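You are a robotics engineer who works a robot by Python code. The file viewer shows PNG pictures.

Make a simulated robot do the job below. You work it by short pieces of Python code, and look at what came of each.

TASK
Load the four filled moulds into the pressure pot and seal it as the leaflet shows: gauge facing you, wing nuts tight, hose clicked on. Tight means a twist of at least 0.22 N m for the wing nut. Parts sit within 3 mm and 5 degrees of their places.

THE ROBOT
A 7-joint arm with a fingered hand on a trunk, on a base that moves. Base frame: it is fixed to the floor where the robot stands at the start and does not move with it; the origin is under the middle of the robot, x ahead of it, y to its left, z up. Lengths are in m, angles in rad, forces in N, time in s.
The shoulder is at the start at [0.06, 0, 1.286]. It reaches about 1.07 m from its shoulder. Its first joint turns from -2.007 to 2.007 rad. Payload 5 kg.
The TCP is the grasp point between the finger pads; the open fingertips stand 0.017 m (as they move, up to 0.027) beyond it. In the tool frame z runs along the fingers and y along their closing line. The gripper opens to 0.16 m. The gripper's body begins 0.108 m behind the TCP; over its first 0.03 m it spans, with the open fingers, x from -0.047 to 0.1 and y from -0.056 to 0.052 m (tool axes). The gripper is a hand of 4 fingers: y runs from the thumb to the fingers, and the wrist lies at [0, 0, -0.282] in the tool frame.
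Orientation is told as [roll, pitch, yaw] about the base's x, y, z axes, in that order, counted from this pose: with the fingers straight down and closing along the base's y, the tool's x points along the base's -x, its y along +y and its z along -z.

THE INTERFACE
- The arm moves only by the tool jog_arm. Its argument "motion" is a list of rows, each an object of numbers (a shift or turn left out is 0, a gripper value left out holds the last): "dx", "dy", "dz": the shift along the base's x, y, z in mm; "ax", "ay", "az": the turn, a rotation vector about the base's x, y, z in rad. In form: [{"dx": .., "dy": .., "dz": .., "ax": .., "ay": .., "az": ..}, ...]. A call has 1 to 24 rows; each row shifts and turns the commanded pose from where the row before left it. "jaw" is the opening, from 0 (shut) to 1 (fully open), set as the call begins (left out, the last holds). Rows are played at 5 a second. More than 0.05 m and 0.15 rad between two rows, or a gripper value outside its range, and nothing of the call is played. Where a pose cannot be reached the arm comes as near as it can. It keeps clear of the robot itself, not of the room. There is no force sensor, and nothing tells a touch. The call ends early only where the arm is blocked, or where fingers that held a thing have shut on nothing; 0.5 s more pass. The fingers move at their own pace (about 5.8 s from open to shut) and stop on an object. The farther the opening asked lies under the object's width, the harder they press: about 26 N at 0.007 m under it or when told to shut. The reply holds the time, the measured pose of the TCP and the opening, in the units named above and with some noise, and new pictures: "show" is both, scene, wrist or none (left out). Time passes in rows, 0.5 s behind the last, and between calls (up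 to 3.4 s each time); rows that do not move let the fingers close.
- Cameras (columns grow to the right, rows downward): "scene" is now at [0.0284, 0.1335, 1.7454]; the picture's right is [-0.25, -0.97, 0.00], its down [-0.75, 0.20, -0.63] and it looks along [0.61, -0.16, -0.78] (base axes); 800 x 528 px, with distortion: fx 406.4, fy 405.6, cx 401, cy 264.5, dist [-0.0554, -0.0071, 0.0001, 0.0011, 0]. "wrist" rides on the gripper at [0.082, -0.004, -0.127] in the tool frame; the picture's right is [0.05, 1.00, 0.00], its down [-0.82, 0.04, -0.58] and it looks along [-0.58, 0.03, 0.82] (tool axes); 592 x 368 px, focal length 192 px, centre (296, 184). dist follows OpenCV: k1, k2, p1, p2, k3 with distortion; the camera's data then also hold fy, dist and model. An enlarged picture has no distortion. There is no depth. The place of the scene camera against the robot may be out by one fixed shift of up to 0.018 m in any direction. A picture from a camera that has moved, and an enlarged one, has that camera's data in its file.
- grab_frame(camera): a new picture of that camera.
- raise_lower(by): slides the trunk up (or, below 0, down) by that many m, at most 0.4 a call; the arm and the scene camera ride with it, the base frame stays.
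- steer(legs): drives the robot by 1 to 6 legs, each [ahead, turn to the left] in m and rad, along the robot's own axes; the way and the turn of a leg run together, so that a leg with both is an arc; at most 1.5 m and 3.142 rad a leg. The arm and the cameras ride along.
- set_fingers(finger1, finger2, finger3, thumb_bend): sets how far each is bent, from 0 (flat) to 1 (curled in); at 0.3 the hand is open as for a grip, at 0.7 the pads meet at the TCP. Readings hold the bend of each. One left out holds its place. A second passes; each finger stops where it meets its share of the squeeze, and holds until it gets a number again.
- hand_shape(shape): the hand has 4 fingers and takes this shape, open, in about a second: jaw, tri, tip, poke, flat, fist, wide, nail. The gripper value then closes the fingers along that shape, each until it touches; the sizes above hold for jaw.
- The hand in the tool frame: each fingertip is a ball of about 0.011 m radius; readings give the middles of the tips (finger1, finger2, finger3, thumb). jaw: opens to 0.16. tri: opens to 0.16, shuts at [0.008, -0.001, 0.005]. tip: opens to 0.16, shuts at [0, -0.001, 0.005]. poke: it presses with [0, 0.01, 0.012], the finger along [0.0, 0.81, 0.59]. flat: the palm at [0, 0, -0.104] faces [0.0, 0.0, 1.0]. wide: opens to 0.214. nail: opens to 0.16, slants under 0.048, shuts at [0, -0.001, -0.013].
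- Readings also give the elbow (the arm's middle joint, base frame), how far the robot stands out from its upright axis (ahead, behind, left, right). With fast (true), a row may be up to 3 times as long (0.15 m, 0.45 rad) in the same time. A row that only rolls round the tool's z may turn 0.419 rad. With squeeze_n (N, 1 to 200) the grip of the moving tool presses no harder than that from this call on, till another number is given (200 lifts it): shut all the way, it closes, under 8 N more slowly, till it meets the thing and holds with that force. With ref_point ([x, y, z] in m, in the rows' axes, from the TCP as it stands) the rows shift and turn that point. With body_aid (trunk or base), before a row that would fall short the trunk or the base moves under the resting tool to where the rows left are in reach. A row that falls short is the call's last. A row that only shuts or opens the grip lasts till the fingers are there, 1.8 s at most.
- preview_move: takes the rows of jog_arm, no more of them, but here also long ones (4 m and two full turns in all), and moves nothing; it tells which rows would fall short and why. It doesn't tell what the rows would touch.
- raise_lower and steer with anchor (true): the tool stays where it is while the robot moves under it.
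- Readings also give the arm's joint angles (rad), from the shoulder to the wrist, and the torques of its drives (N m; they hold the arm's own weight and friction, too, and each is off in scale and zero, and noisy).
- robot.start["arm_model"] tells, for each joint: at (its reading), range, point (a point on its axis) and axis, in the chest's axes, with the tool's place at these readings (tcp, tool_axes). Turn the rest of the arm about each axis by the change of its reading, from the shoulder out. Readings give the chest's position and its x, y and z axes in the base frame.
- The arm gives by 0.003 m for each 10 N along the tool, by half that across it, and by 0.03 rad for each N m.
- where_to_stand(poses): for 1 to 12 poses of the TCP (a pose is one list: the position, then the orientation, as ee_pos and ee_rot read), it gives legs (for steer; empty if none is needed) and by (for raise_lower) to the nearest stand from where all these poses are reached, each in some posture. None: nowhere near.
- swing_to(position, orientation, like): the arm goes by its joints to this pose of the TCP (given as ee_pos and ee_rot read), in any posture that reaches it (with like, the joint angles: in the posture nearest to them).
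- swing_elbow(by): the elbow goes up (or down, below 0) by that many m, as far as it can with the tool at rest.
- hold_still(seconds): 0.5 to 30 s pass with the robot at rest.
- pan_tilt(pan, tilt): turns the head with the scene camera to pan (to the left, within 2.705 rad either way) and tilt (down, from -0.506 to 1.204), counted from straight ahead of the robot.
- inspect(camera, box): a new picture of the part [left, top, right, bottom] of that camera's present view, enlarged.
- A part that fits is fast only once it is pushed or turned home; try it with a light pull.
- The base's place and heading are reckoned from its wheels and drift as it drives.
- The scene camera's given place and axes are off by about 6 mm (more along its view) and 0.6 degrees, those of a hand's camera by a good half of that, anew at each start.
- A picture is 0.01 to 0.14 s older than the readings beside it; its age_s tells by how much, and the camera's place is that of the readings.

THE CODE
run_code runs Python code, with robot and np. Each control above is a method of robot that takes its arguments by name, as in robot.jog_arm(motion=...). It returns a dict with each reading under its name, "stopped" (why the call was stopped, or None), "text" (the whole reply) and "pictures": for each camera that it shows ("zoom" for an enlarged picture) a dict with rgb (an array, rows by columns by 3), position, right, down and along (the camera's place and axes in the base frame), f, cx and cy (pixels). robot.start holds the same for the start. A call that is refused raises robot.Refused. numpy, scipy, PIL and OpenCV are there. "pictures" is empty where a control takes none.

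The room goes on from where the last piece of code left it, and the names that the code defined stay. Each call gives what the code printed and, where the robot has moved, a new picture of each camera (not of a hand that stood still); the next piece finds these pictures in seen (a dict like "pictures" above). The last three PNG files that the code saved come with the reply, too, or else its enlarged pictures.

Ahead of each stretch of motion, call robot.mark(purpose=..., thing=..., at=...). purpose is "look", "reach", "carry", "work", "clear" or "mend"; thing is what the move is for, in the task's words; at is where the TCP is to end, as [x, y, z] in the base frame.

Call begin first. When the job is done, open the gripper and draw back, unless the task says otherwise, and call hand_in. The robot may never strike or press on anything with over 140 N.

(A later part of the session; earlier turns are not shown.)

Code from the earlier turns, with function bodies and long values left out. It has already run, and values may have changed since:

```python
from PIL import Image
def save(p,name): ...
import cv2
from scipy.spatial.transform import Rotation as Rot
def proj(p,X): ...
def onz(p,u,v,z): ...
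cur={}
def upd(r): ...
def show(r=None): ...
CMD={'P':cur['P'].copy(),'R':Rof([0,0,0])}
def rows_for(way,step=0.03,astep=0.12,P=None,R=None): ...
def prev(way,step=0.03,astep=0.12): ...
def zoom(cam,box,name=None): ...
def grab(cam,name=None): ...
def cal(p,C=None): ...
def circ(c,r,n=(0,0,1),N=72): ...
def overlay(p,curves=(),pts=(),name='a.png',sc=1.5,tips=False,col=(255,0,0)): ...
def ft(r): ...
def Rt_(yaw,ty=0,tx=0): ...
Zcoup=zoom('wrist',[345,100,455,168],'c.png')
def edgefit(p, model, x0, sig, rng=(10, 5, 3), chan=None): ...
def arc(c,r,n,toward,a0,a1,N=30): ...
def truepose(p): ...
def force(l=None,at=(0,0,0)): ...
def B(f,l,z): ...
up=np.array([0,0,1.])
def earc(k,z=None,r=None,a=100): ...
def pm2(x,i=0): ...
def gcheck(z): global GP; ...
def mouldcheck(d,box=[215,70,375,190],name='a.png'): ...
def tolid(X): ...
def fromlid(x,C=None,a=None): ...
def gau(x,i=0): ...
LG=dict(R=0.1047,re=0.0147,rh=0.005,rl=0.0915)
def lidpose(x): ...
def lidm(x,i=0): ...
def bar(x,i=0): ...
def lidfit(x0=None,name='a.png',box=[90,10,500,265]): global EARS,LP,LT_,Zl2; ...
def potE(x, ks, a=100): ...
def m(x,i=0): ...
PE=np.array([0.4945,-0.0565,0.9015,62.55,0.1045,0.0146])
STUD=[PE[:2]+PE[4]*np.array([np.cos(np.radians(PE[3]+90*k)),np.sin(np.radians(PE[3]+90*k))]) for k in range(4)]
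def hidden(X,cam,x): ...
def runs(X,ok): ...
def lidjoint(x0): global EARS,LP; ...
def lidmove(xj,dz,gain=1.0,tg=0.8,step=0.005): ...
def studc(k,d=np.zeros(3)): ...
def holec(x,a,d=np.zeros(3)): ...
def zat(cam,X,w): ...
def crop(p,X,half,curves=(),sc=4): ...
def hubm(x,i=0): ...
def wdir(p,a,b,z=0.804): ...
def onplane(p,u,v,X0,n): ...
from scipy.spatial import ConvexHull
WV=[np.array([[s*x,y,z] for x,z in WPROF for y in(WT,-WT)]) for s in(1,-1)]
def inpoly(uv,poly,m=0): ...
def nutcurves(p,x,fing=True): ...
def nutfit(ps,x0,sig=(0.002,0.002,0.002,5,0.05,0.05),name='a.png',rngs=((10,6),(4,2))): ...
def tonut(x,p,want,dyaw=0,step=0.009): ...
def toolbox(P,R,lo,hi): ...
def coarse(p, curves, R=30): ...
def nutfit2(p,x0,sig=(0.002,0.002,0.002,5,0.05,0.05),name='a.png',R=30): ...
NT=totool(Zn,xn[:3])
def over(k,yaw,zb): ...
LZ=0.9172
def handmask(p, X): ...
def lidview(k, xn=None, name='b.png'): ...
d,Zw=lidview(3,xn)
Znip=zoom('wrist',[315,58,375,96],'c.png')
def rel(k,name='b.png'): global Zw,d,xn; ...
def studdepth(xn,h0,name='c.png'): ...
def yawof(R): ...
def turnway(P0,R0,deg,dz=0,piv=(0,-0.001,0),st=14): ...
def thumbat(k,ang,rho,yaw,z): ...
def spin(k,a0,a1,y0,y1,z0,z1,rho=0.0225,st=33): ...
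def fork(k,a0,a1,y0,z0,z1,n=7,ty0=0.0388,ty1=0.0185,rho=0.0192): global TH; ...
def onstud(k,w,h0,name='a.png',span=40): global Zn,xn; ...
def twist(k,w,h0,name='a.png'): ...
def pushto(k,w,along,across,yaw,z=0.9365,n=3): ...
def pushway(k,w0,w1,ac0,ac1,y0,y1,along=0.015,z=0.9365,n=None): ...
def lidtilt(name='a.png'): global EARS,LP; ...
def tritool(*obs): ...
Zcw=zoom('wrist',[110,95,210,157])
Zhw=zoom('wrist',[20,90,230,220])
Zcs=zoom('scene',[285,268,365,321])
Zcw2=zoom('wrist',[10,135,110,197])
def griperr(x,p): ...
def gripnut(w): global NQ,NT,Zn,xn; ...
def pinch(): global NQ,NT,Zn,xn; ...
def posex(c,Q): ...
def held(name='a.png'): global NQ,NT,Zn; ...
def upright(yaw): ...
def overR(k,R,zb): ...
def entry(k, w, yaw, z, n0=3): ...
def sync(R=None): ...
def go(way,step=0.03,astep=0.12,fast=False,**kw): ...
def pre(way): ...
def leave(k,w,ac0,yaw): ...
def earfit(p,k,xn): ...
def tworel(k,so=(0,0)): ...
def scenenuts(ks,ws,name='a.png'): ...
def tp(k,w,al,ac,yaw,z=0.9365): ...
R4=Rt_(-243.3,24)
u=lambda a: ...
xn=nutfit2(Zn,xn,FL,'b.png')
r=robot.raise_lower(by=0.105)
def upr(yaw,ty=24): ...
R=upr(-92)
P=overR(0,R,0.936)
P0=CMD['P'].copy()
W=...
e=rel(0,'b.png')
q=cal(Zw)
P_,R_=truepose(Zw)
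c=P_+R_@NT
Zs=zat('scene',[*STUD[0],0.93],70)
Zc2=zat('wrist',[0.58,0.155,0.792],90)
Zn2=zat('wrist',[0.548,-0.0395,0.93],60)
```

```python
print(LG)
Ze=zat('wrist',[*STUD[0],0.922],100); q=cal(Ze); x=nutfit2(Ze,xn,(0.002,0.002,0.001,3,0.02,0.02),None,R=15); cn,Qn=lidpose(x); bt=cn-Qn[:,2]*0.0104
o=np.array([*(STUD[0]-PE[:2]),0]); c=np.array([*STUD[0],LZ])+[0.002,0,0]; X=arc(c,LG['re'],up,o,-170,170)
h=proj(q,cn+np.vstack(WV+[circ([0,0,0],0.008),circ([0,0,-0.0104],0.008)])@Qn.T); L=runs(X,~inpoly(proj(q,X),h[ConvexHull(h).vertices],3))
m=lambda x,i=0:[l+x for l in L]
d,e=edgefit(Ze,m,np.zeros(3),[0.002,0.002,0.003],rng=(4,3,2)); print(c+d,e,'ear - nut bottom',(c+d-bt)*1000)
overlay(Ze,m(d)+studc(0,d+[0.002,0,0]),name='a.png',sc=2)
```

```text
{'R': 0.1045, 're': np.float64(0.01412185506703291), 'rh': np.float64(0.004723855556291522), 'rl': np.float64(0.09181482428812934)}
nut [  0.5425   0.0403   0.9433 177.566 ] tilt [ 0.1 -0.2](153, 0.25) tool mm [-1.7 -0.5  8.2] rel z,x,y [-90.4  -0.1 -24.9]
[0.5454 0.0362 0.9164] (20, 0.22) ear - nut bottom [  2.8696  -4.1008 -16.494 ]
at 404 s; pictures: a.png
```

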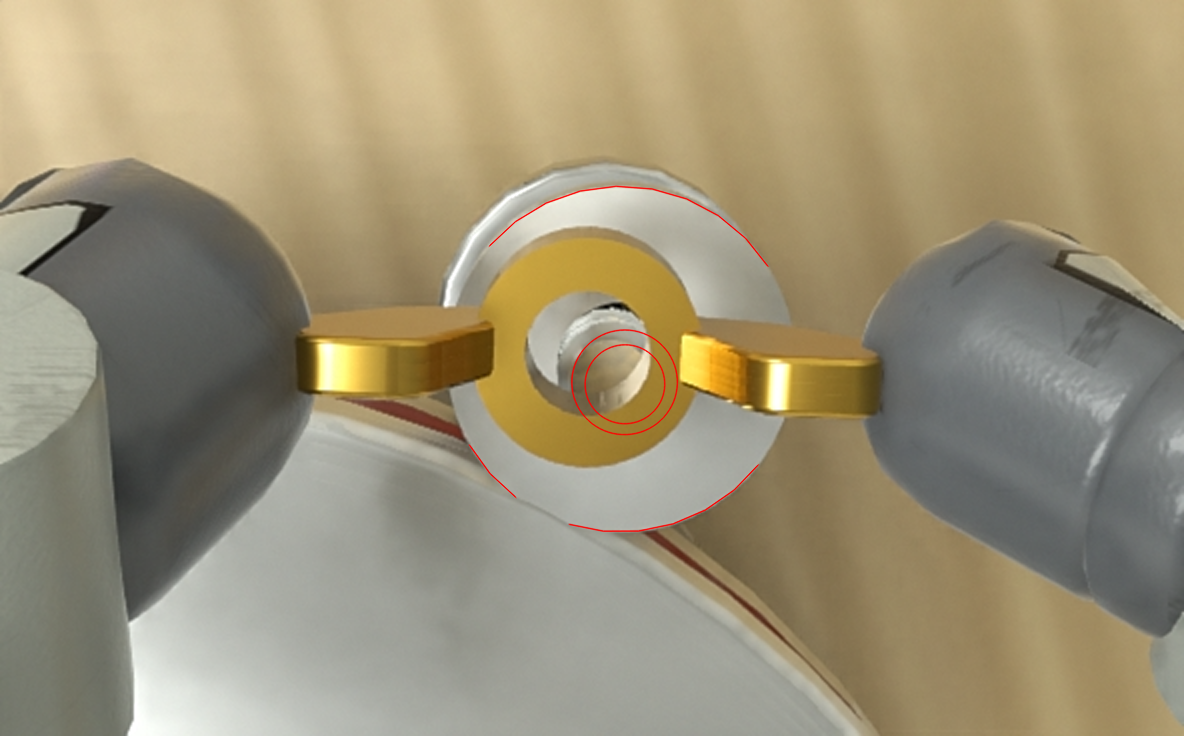

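```python
def holeview(name='a.png',c0=None):
    global Ze,xn,EC
    x=held(None); Ze=zat('wrist',[*STUD[0],0.922],100); q=cal(Ze); xn=x=nutfit2(Ze,x,(0.002,0.002,0.001,3,0.02,0.02),None,R=15); cn,Qn=lidpose(x); bt=cn-Qn[:,2]*0.0104
    X=arc(EC,LG['re'],up,o,-170,170); h=proj(q,cn+np.vstack(WV+[circ([0,0,0],0.008),circ([0,0,-0.0104],0.008)])@Qn.T); L=runs(X,~inpoly(proj(q,X),h[ConvexHull(h).vertices],3))
    m=lambda x,i=0:[l+x for l in L]; d0=coarse(Ze,L,12); d0=onz(q,*proj(q,EC+d0)[0],EC[2])-EC
    d,e=edgefit(Ze,m,d0,[0.002,0.002,0.003],rng=(3,2)); EC=EC+d; S=EC+[-0.0009,0.0004,0.0133]; print(EC,e,'stud - nut bottom',(S-bt)*1000)
    overlay(Ze,m(d)+[circ(S,0.003)],name=name,sc=2); return S-bt
EC=c+d
go([(CMD['P']+[0.002,-0.0037,-0.001],None)]); e=holeview(); print(force())
```

```text
t 404.6 P [0.5449 0.0318 0.9519] rpy [  0.3  24.9 -92.1] w 0.0363 stopped None
 q [ 1.031  1.18   1.082  1.984 -1.127  0.824  0.311] tau [ -2.46 -19.49  13.2   -2.53   0.39  -0.44  -0.17] bend [0.15, 0.61, 0.13, 0.61] tips [[0.03, 0.1095, -0.0039], [-0.0001, 0.0285, 0.0063], [-0.03, 0.1107, -0.0038], [-0.0006, -0.0311, 0.0046]] chest [0.001, 0.0002, 1.2866]
 err mm [-0.0285  1.1352 -1.7025] deg [ 0.23 -0.14 -0.25]
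nut [  0.5437   0.0348   0.9433 177.6713] tilt [0.2 0.1](151, 0.26) tool mm [-2.  -0.3  8.6] rel z,x,y [-90.1  -0.3 -24.8]
nut [  0.5437   0.0348   0.9438 177.6569] tilt [0.1 0.2](154, 0.27) tool mm [-1.8 -0.3  8.2] rel z,x,y [-90.1  -0.4 -24.8]
[0.5439 0.0353 0.9172] (13, 0.19) stud - nut bottom [-0.7381  0.8899 -2.8372]
(array([ 0.4,  0.9, -2.1]), 3.5)
at 405 s; pictures: scene, wrist, a.png
```

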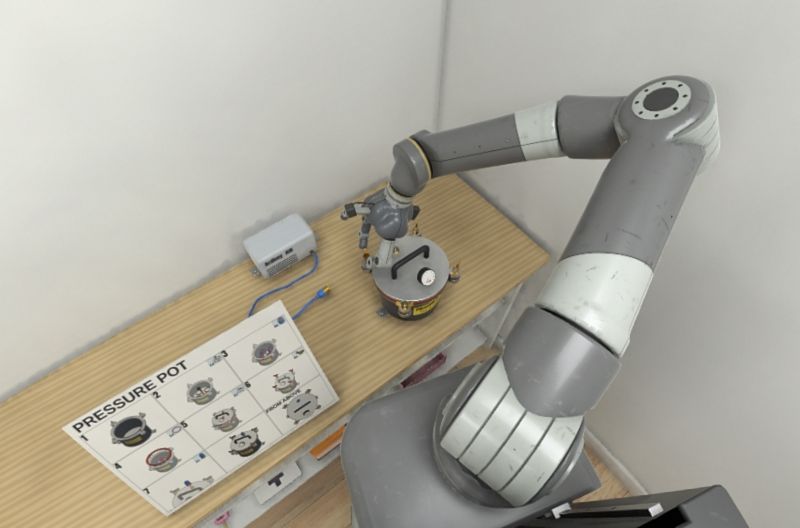

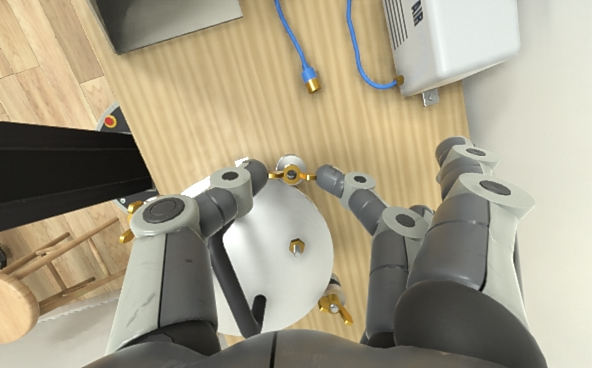

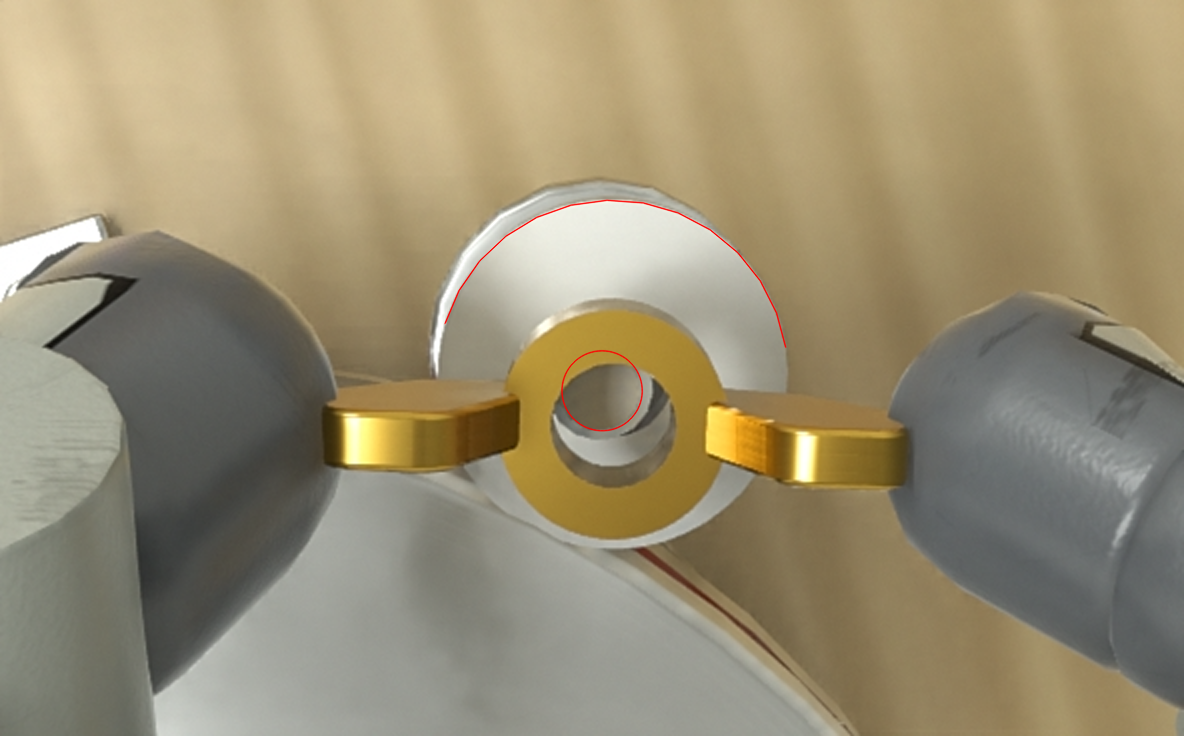

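```python
P0=CMD['P'].copy()
go([(P0+[-0.0005,0.0007,-0.002],None),(P0+[-0.0005,0.0007,-0.008],None,0.003)]); e=holeview(); print(force())
```

```text
t 405.5 P [0.543  0.0324 0.9433] rpy [  0.3  24.9 -92.1] w 0.0364 stopped None
 q [ 1.026  1.19   1.066  1.983 -1.134  0.808  0.314] tau [ -2.72 -20.11  13.42  -2.43   0.31  -0.56  -0.07] bend [0.14, 0.61, 0.15, 0.61] tips [[0.0304, 0.11, -0.0037], [-0.0001, 0.0285, 0.0063], [-0.0301, 0.11, -0.0037], [-0.0006, -0.0311, 0.0046]] chest [0.0011, 0.0001, 1.2866]
 err mm [-1.4285  1.0352 -2.3025] deg [ 0.23 -0.14 -0.25]
nut [  0.5431   0.0341   0.9342 177.5078] tilt [3.4 0.9](157, 0.24) tool mm [-1.9 -0.3  8.9] rel z,x,y [-90.4  -1.3 -21.6]
nut [  0.5431   0.0342   0.9348 177.6661] tilt [3.2 0.4](157, 0.23) tool mm [-1.6 -0.3  8.4] rel z,x,y [-90.2  -0.7 -21.7]
[0.5443 0.0347 0.9166] (19, 0.12) stud - nut bottom [0.3714 0.3206 5.5055]
(array([-0.1,  1. , -2.4]), 3.3)
at 406 s; pictures: scene, wrist, a.png
```

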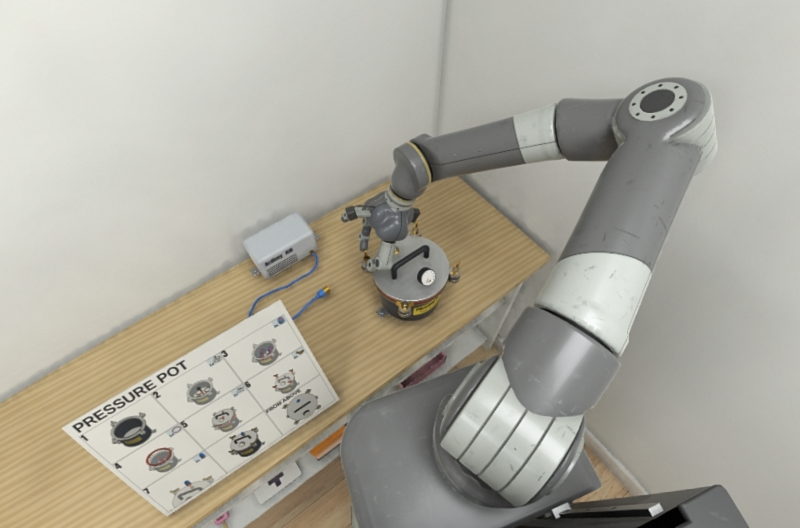

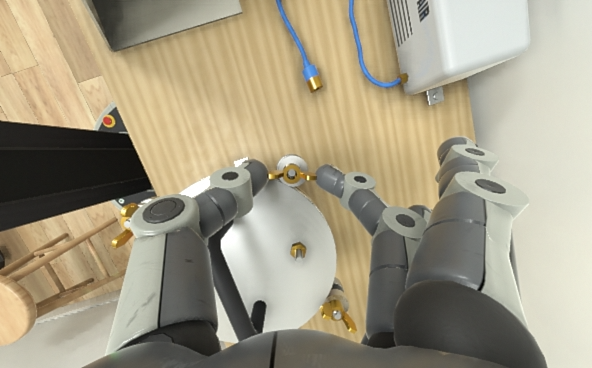

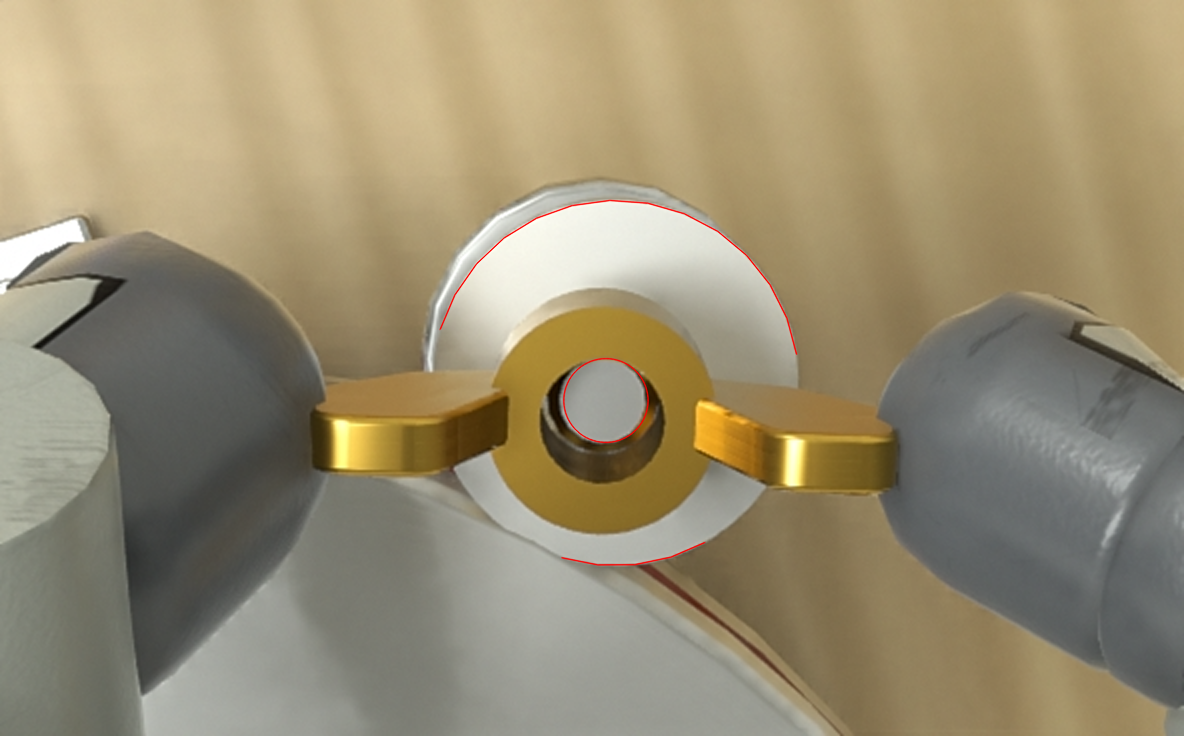

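```python
P1=CMD['P']+[0.0003,0.0009,-0.0042]
robot.mark(purpose='work',thing='fourth wing nut',at=[float(v) for v in P1])
piv=NT+NQ[:,2]*0.0055
go([(P1,None,0.0025)]+turnway(P1,CMD['R'],-24,piv=piv,st=8)); e=holeview(); print(force(),xn)
```

```text
t 407.1 P [0.5442 0.0327 0.9415] rpy [   0.2   24.8 -116.3] w 0.0358 stopped None
 q [ 0.986  1.035  0.946  2.135 -1.204  0.447  1.012] tau [ -1.79 -19.82  11.25  -4.19  -0.1   -1.14  -0.11] bend [0.25, 0.62, 0.25, 0.61] tips [[0.0292, 0.0982, 0.0033], [-0.0006, 0.0267, 0.0069], [-0.0305, 0.0963, 0.0033], [0.0001, -0.0319, 0.0042]] chest [0.0006, -0.0001, 1.2871]
 err mm [0.1697 0.3281 0.0975] deg [ 0.08 -0.12 -0.35]
nut [  0.5431   0.0346   0.9326 155.5288] tilt [-0.3 -0. ](154, 0.25) tool mm [-1.7 -1.5  9. ] rel z,x,y [-88.1  -0.1 -25. ]
nut [  0.5431   0.0347   0.9329 155.494 ] tilt [-0.  -0.2](153, 0.25) tool mm [-1.5 -1.5  8.6] rel z,x,y [-88.1  -0.1 -24.7]
[0.5442 0.0342 0.917 ] (21, 0.16) stud - nut bottom [ 0.1578 -0.0762  7.7966]
(array([-1.3,  2.2, -2.9]), 3.0) [  0.5431   0.0347   0.9329 155.494   -0.0006  -0.0027]
at 407 s; pictures: scene, wrist, a.png
```

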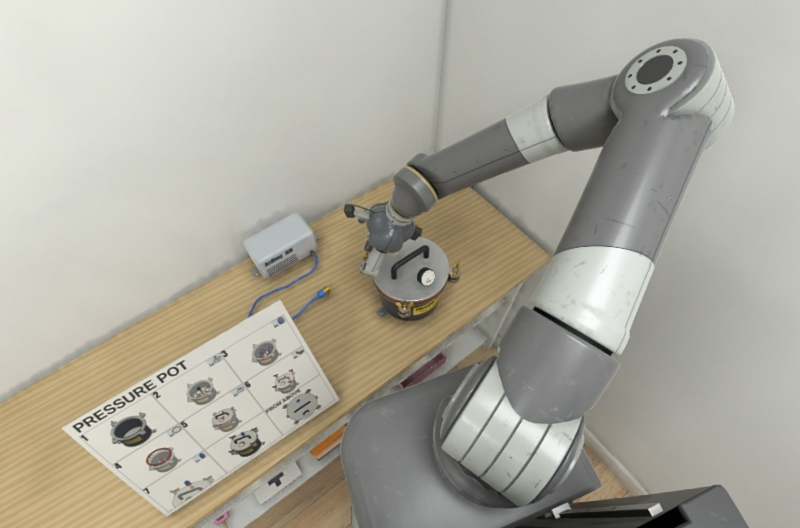

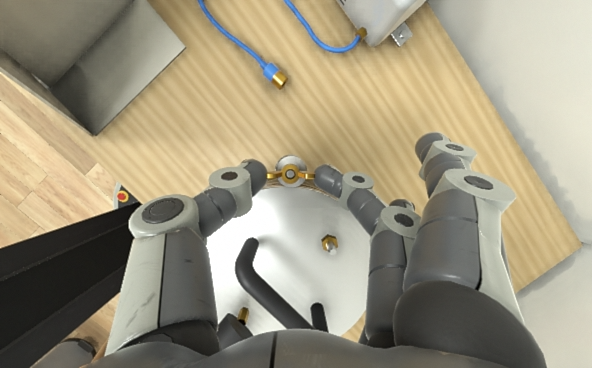

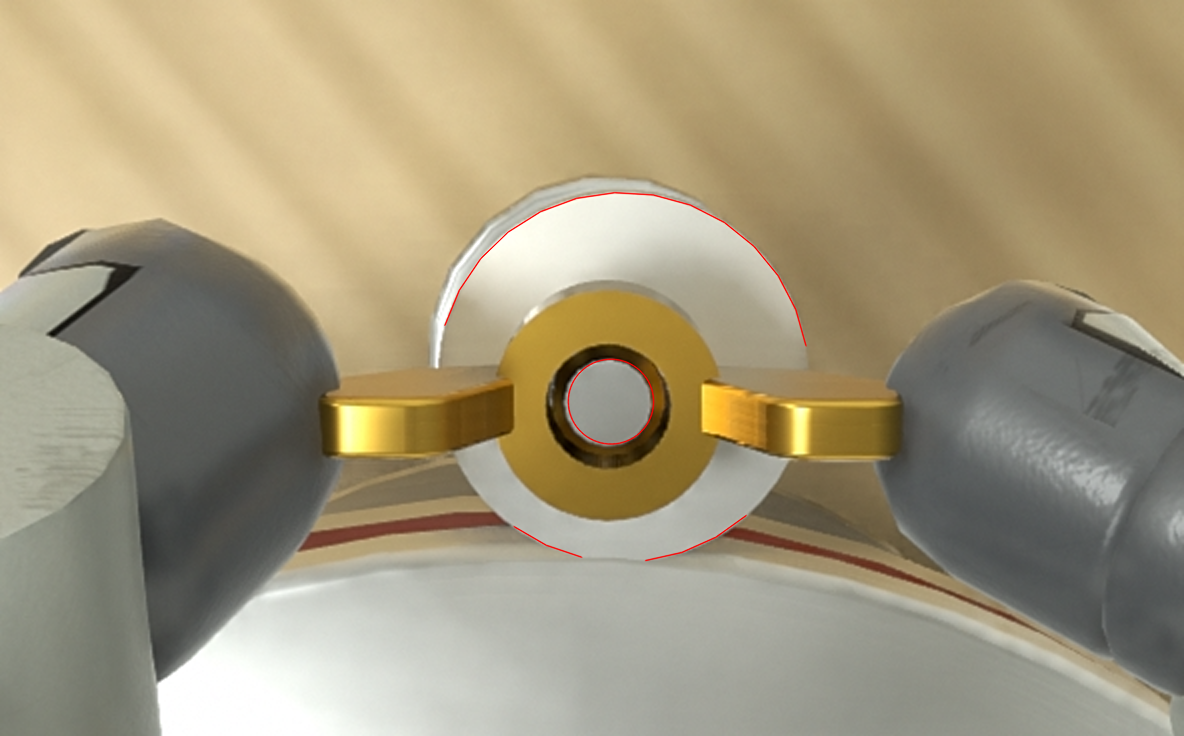

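```python
Zc3=zat('wrist',[0.58,0.155,0.792],90); Zn3=zat('wrist',[0.548,-0.0395,0.93],90); Zfull3=grab('wrist')
W=entry(0,155.5,-116,0.9405,n0=4)+spin(0,205.5,-389.5,-116,-110,0.9405,0.9387,rho=0.0192,st=35)
print(len(rows_for(W)[0]))
if pre(W):
    go(W,jaw=0.052/0.16,squeeze_n=200); x=onstud(0,-434.5+360,0.0001); studdepth(x,0.0001,'b.png'); print(force())
```

```text
24
every row is in reach
t 412.4 P [0.5968 0.0144 0.9386] rpy [   0.2    0.3 -110.3] w 0.0495 stopped None
 q [ 0.588  0.977  0.798  1.827 -1.229  0.916  0.862] tau [ -1.49 -22.31   8.72  -4.07  -0.2    0.28  -0.22] bend [0.01, 0.57, 0.02, 0.58] tips [[0.0303, 0.1247, -0.015], [-0.0002, 0.0354, 0.0061], [-0.0302, 0.1251, -0.0159], [-0.0003, -0.0353, 0.0029]] chest [0.0001, -0.0005, 1.2878]
 err mm [ 0.9573  0.8902 -0.1   ] deg [ 0.21 -0.26 -0.29]
nut [  0.5426   0.0359   0.9297 -73.0114] tilt [0.  1.3](104, 0.28) tool mm [  1.5 -57.7   8.1] rel z,x,y [37.5 -1.3 -0.8]
nut [  0.5425   0.0359   0.9297 -73.2849] tilt [0.  1.3](101, 0.27) tool mm [  1.5 -57.7   8. ] rel z,x,y [37.2 -1.3 -0.8]
stud top above hub top mm [-0.0059 -0.046 ] (19, 0.15)
(array([1.4, 2. , 1.4]), 3.4)
at 412 s; pictures: scene, wrist, a.png, b.png
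```

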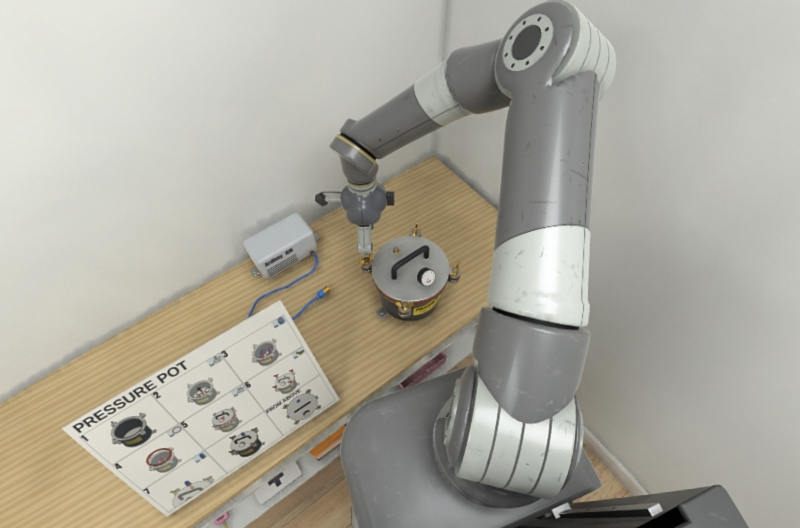

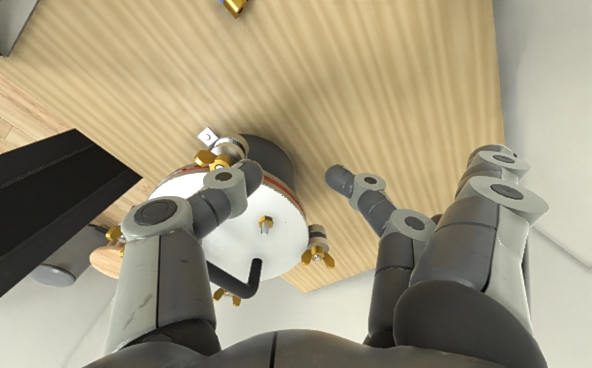

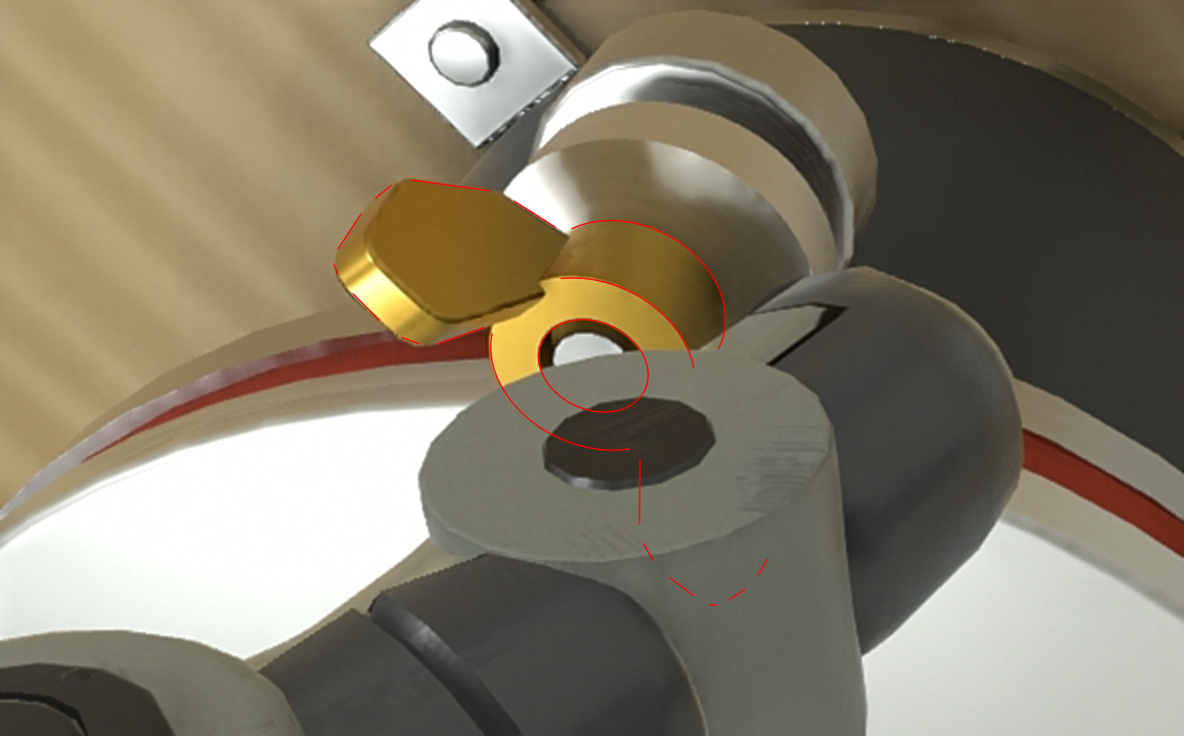

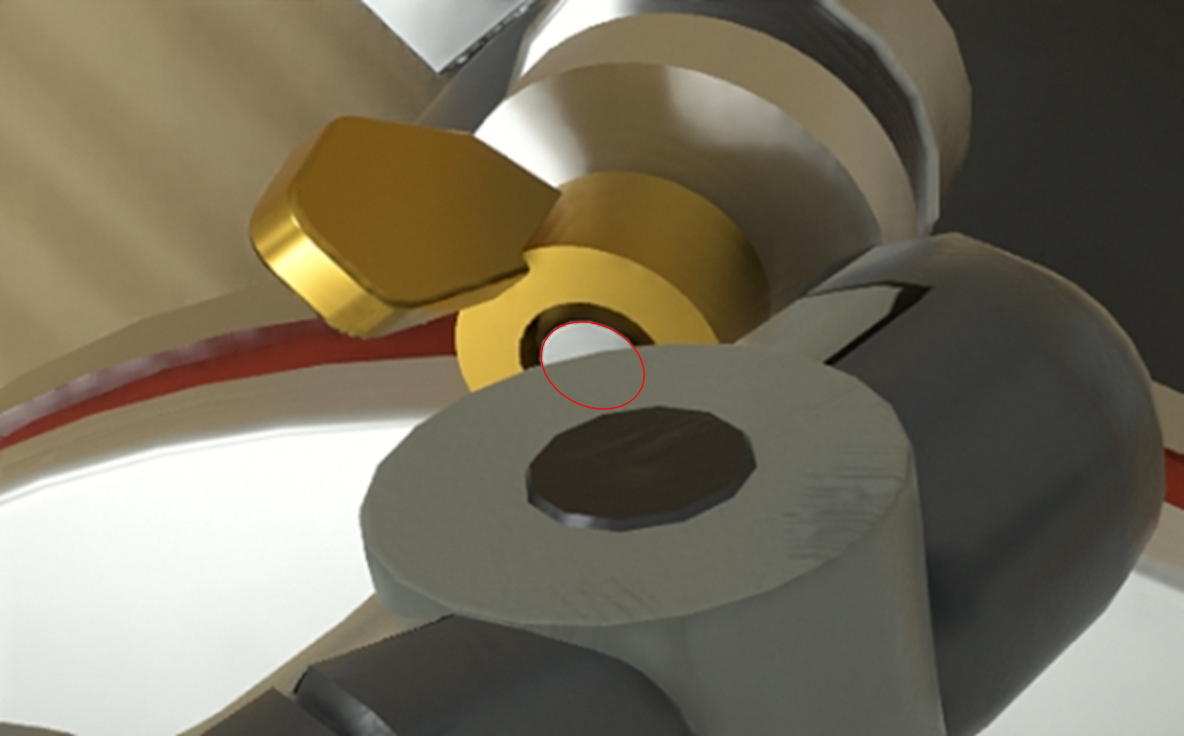

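```python
W=spin(0,-389.5,-1205,-110,-95,0.9387,0.9362,rho=0.0192,st=35); print(len(W))
if pre(W):
    go(W); t=twist(0,190,0.0029); studdepth(xn,0.0029,'b.png')
```

```text
24
every row is in reach
t 417.7 P [0.571  0.0155 0.9357] rpy [  0.2   0.3 -95. ] w 0.0512 stopped None
 q [ 0.616  0.962  0.813  1.909 -1.271  0.883  0.667] tau [ -3.77 -20.55  11.02  -3.64   0.52  -0.1   -0.03] bend [0.01, 0.57, 0.02, 0.57] tips [[0.0303, 0.1247, -0.015], [-0.0002, 0.0354, 0.0061], [-0.0302, 0.1251, -0.0159], [0.0003, -0.0366, 0.0041]] chest [0.001, -0.0002, 1.2882]
 err mm [ 0.6885 -1.6253 -0.5   ] deg [ 0.33 -0.2   0.  ]
nut [  0.5429   0.0356   0.928  191.5171] tilt [-0. -0.](151, 0.46) tool mm [ 16.8 -30.2   8.2] rel z,x,y [-73.6  -0.2  -0.3]
wing -168.5 thumb along 10.8 across 14.0 z 4.0 F [ 1.7 -2.1  0.3] 0.7 Fn 2.4 twist 0.028
nut [  0.5429   0.0357   0.9282 191.5724] tilt [-0.1 -0.1](145, 0.49) tool mm [ 16.8 -30.2   8. ] rel z,x,y [-73.5  -0.1  -0.4]
stud top above hub top mm [2.8949 0.0147] (40, 0.31)
at 418 s; pictures: scene, wrist, a.png, b.png
```

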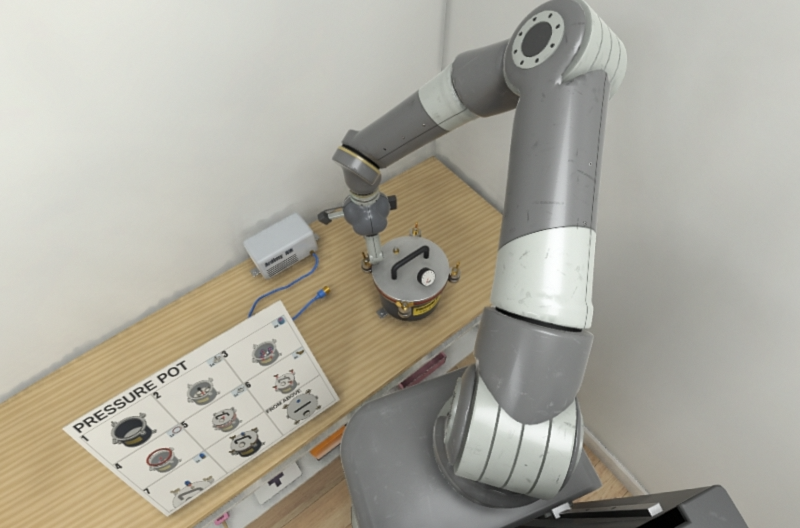

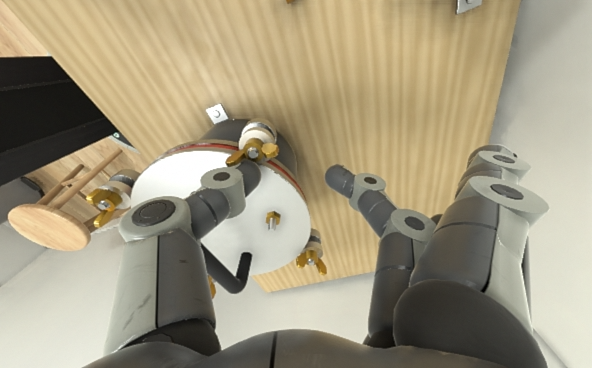

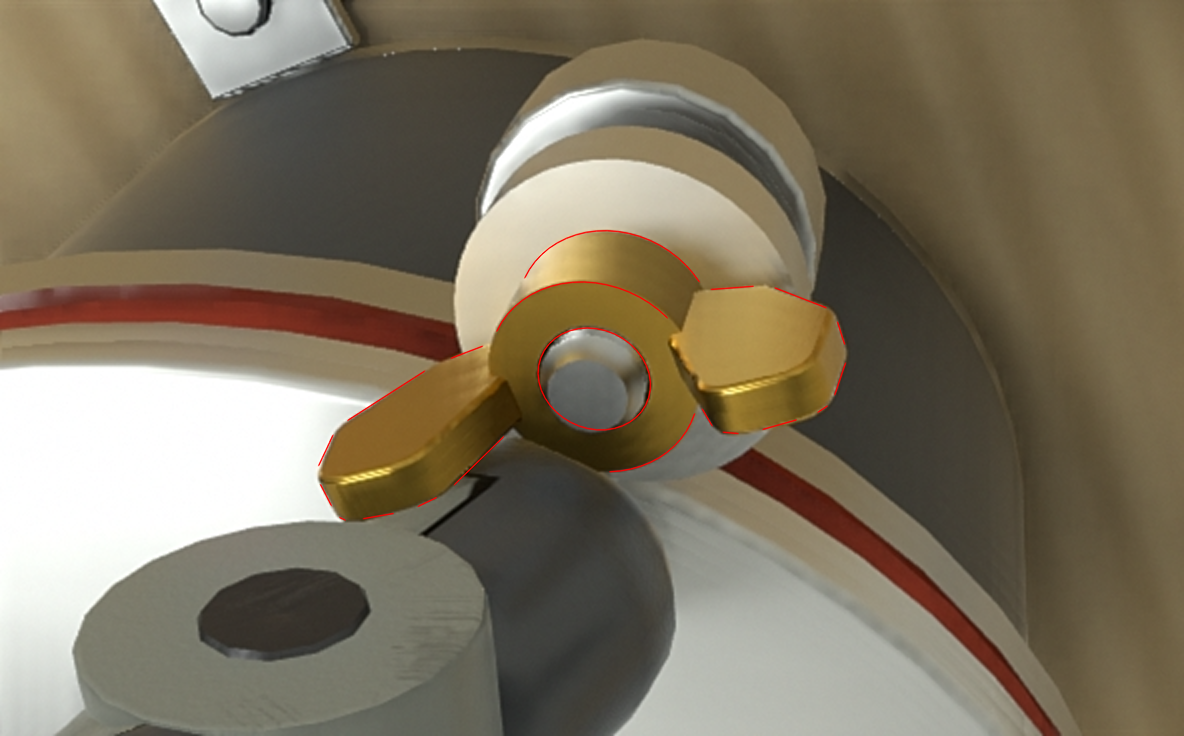

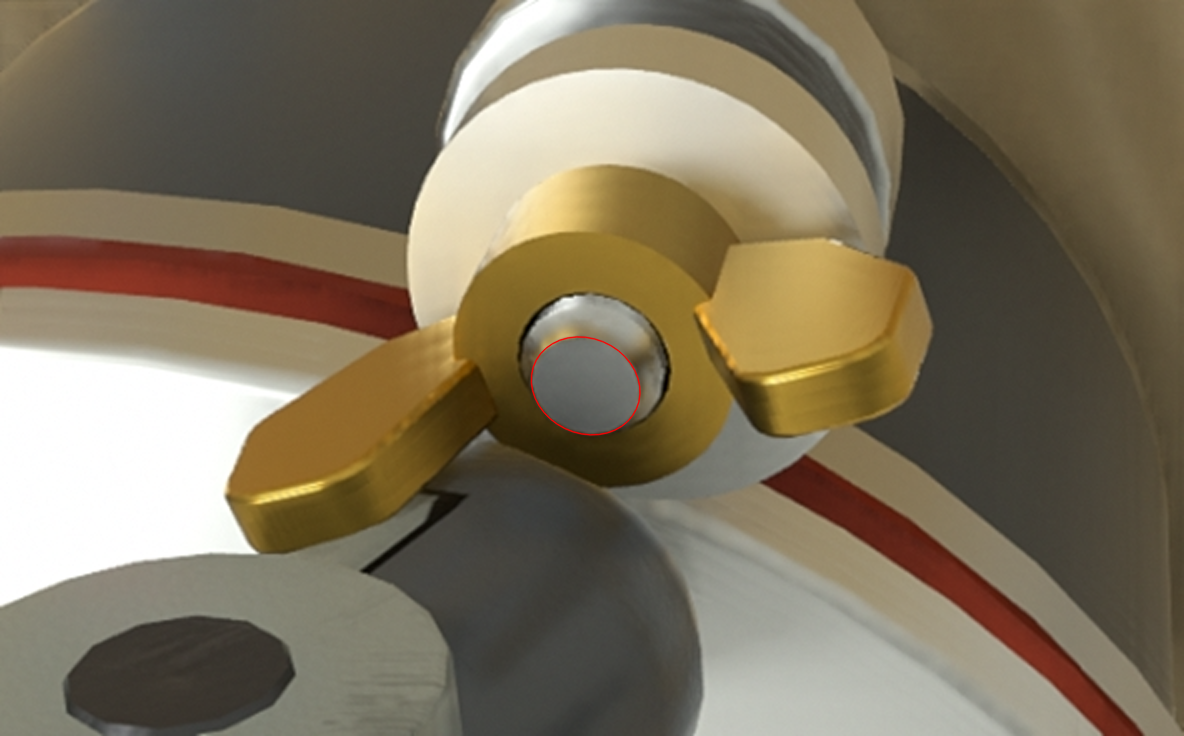

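```python
W=pushway(0,191.5,130,0.0125,0.007,-95,-97,along=0.0158,n=4)+pushway(0,130,85,0.007,-0.001,-97,-106,along=0.0158,n=4)
if pre(W):
    go(W); t=twist(0,105,0.0033)
```

```text
every row is in reach
t 419.8 P [0.5748 0.0376 0.9347] rpy [  -0.3   -0.2 -105.5] w 0.0584 stopped None
 q [ 0.557  0.97   0.803  1.878 -1.255  0.908  0.862] tau [ -7.08 -23.89  16.29 -12.89  -0.87  -4.77   0.48] bend [0.01, 0.57, 0.02, 0.54] tips [[0.0303, 0.1247, -0.015], [-0.0002, 0.0354, 0.0061], [-0.0302, 0.1251, -0.0159], [-0.0003, -0.0459, 0.0048]] chest [-0.0019, -0.0013, 1.2863]
 err mm [-7.542  -3.5927 -1.8   ] deg [-0.07  0.38  0.52]
nut [ 0.5426  0.0355  0.9268 90.8292] tilt [-0.9  1. ](126, 0.45) tool mm [-10.3 -30.2   7.8] rel z,x,y [-163.8   -0.4   -0.9]
wing 90.8 thumb along 14.0 across 12.2 z 3.0 F [-16.8  -9.7   4. ] 2.3 Fn 16.9 twist 0.256
at 420 s; pictures: scene, wrist, a.png
```

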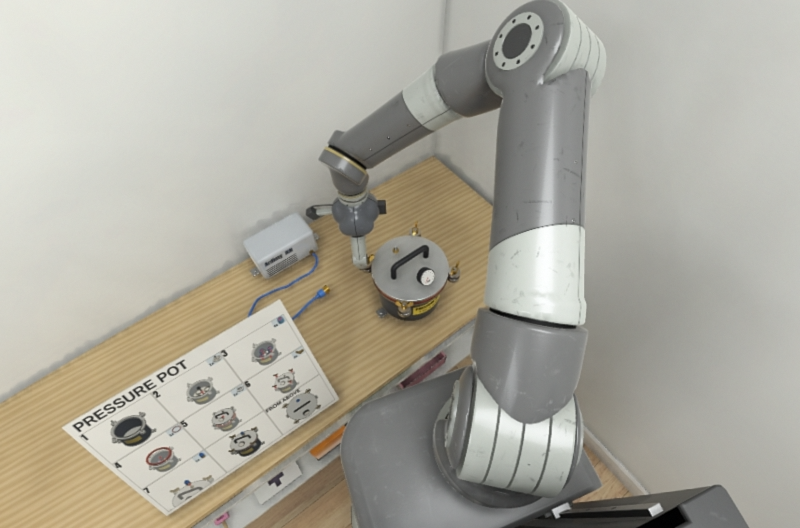

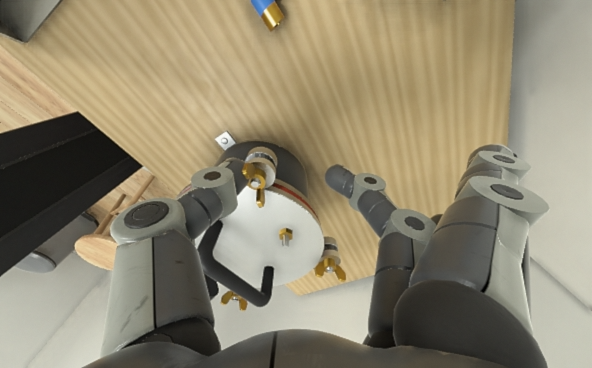

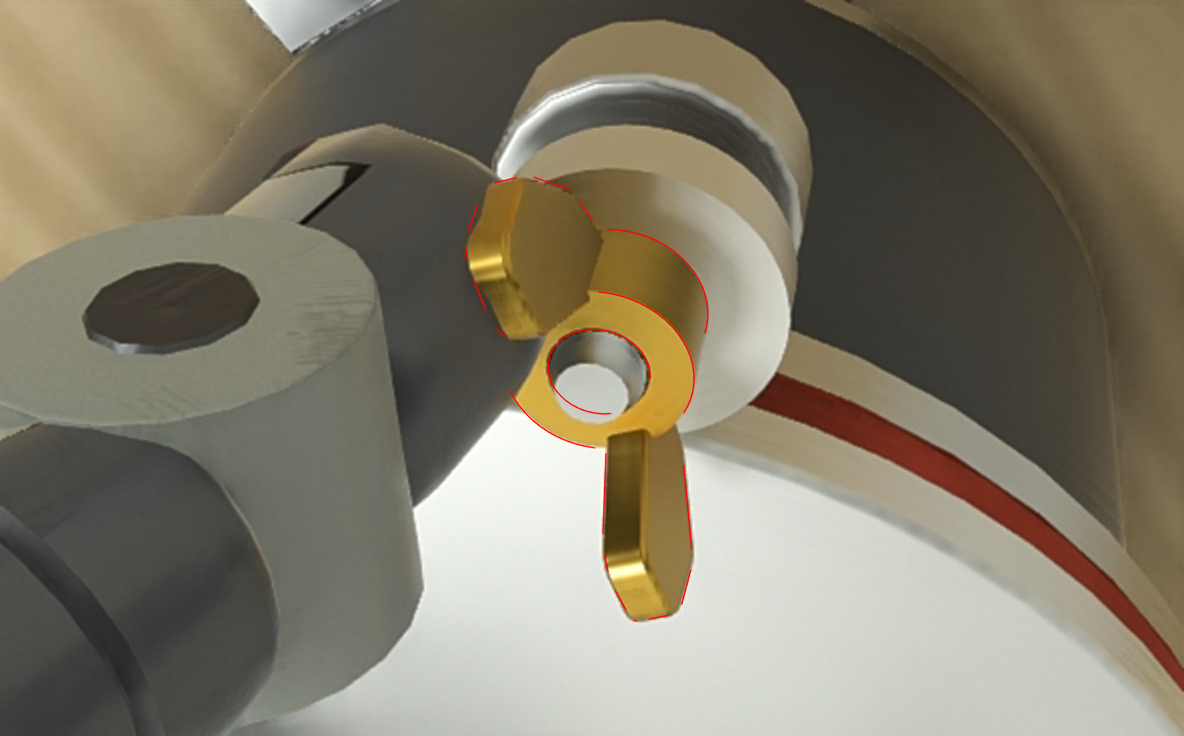

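```python
W=pushway(0,85,68,-0.001,-0.0115,-106,-114,along=0.016,z=0.937,n=4)
if pre(W):
    go(W); t=twist(0,72,0.0034)
scenenuts([1,2,3],[-112,-50,-28],'b.png')
```

```text
every row is in reach
t 421.4 P [0.5774 0.033  0.9345] rpy [  -1.3   -0.2 -113.2] w 0.0582 stopped None
 q [ 0.557  0.977  0.791  1.848 -1.213  0.92   0.939] tau [ -0.61 -32.85  13.53 -24.3   -4.68  -7.46   0.47] bend [0.01, 0.57, 0.02, 0.55] tips [[0.0303, 0.1247, -0.015], [-0.0002, 0.0354, 0.0061], [-0.0302, 0.1251, -0.0159], [-0.0003, -0.0459, 0.0048]] chest [-0.004, 0.0019, 1.2877]
 err mm [-17.3737   2.0197  -2.5   ] deg [0.35 1.22 0.78]
nut [ 0.5428  0.0358  0.9265 75.6509] tilt [-0.   1.2](112, 0.44) tool mm [-11.1 -32.8   8.6] rel z,x,y [-171.1    0.3   -0.3]
wing 75.7 thumb along 12.7 across 11.1 z 4.1 F [-35.4   0.7   2.4] 3.6 Fn 34.5 twist 0.455
nut [   0.4018   -0.0088    0.9265 -112.4711] tilt [-0.2 -0.7](168, 0.27)
nut [  0.4464  -0.1497   0.9269 -51.4124] tilt [ 0.3 -0.1](137, 0.31)
nut [  0.5879  -0.105    0.9265 -31.6964] tilt [0.2 0.3](127, 0.49)
at 422 s; pictures: scene, wrist, a.png, b.png
```

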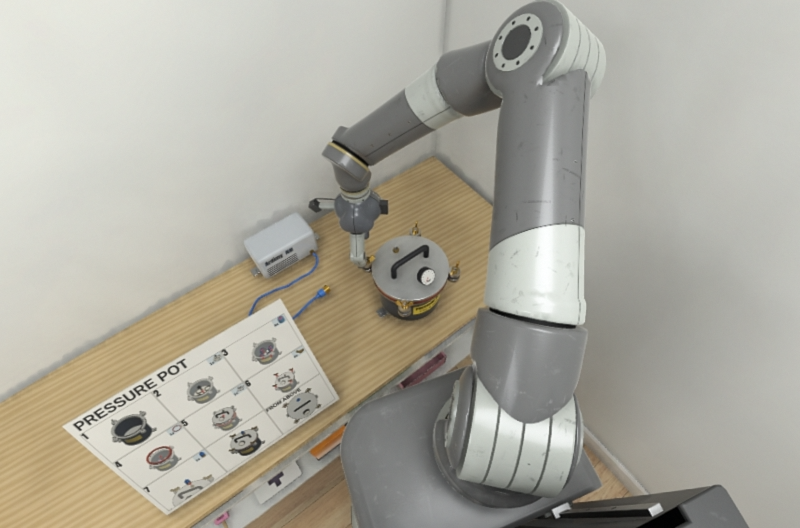

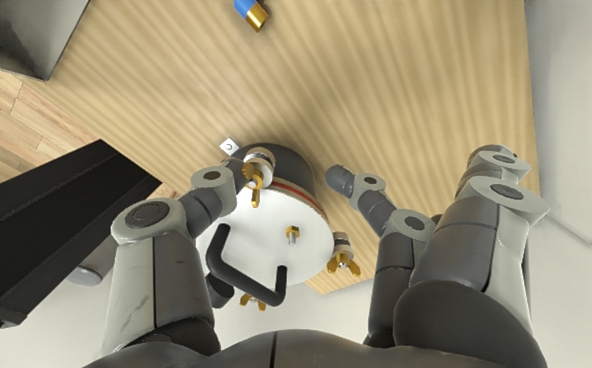

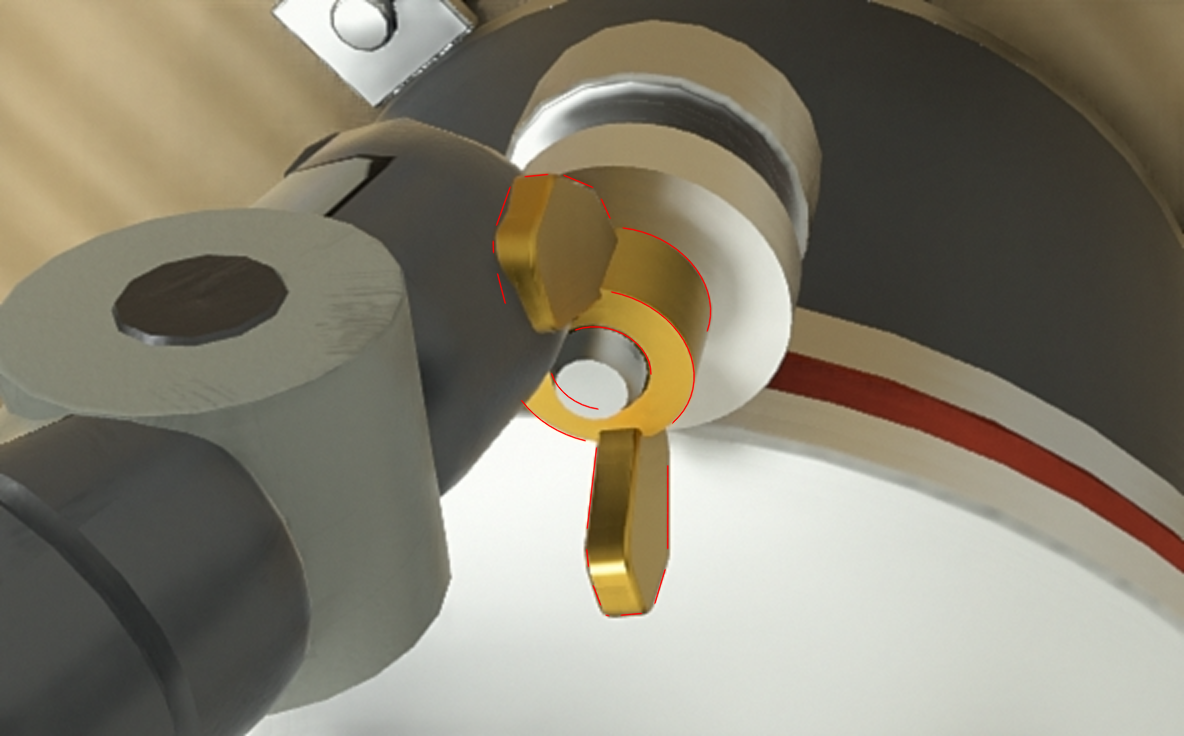

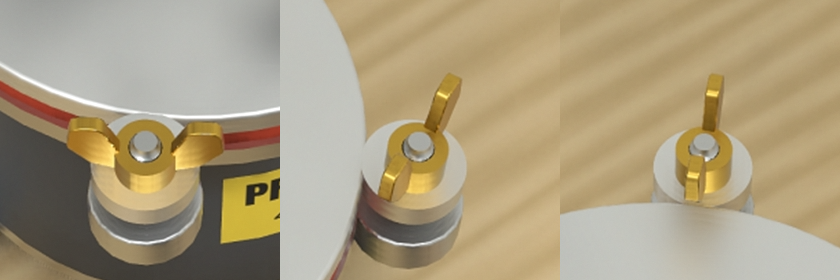

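```python
ims=[Zc2,Zc3,Zcw,Zcw2,Zn2,Zn3]
Image.fromarray(np.vstack([np.hstack([ims[i]['rgb'][:368,:592],ims[i+1]['rgb'][:368,:592]]) for i in (0,2,4)])).save('a.png')
Image.fromarray(np.vstack([np.hstack([cv2.resize(p['rgb'],(800,528)) for p in r]) for r in ((Zcs,Zcoup),(Zhw,Znip))])).save('b.png')
Zl=zoom('scene',[135,455,245,528],'c.png')
```

```text
at 422 s; pictures: a.png, b.png, c.png
```

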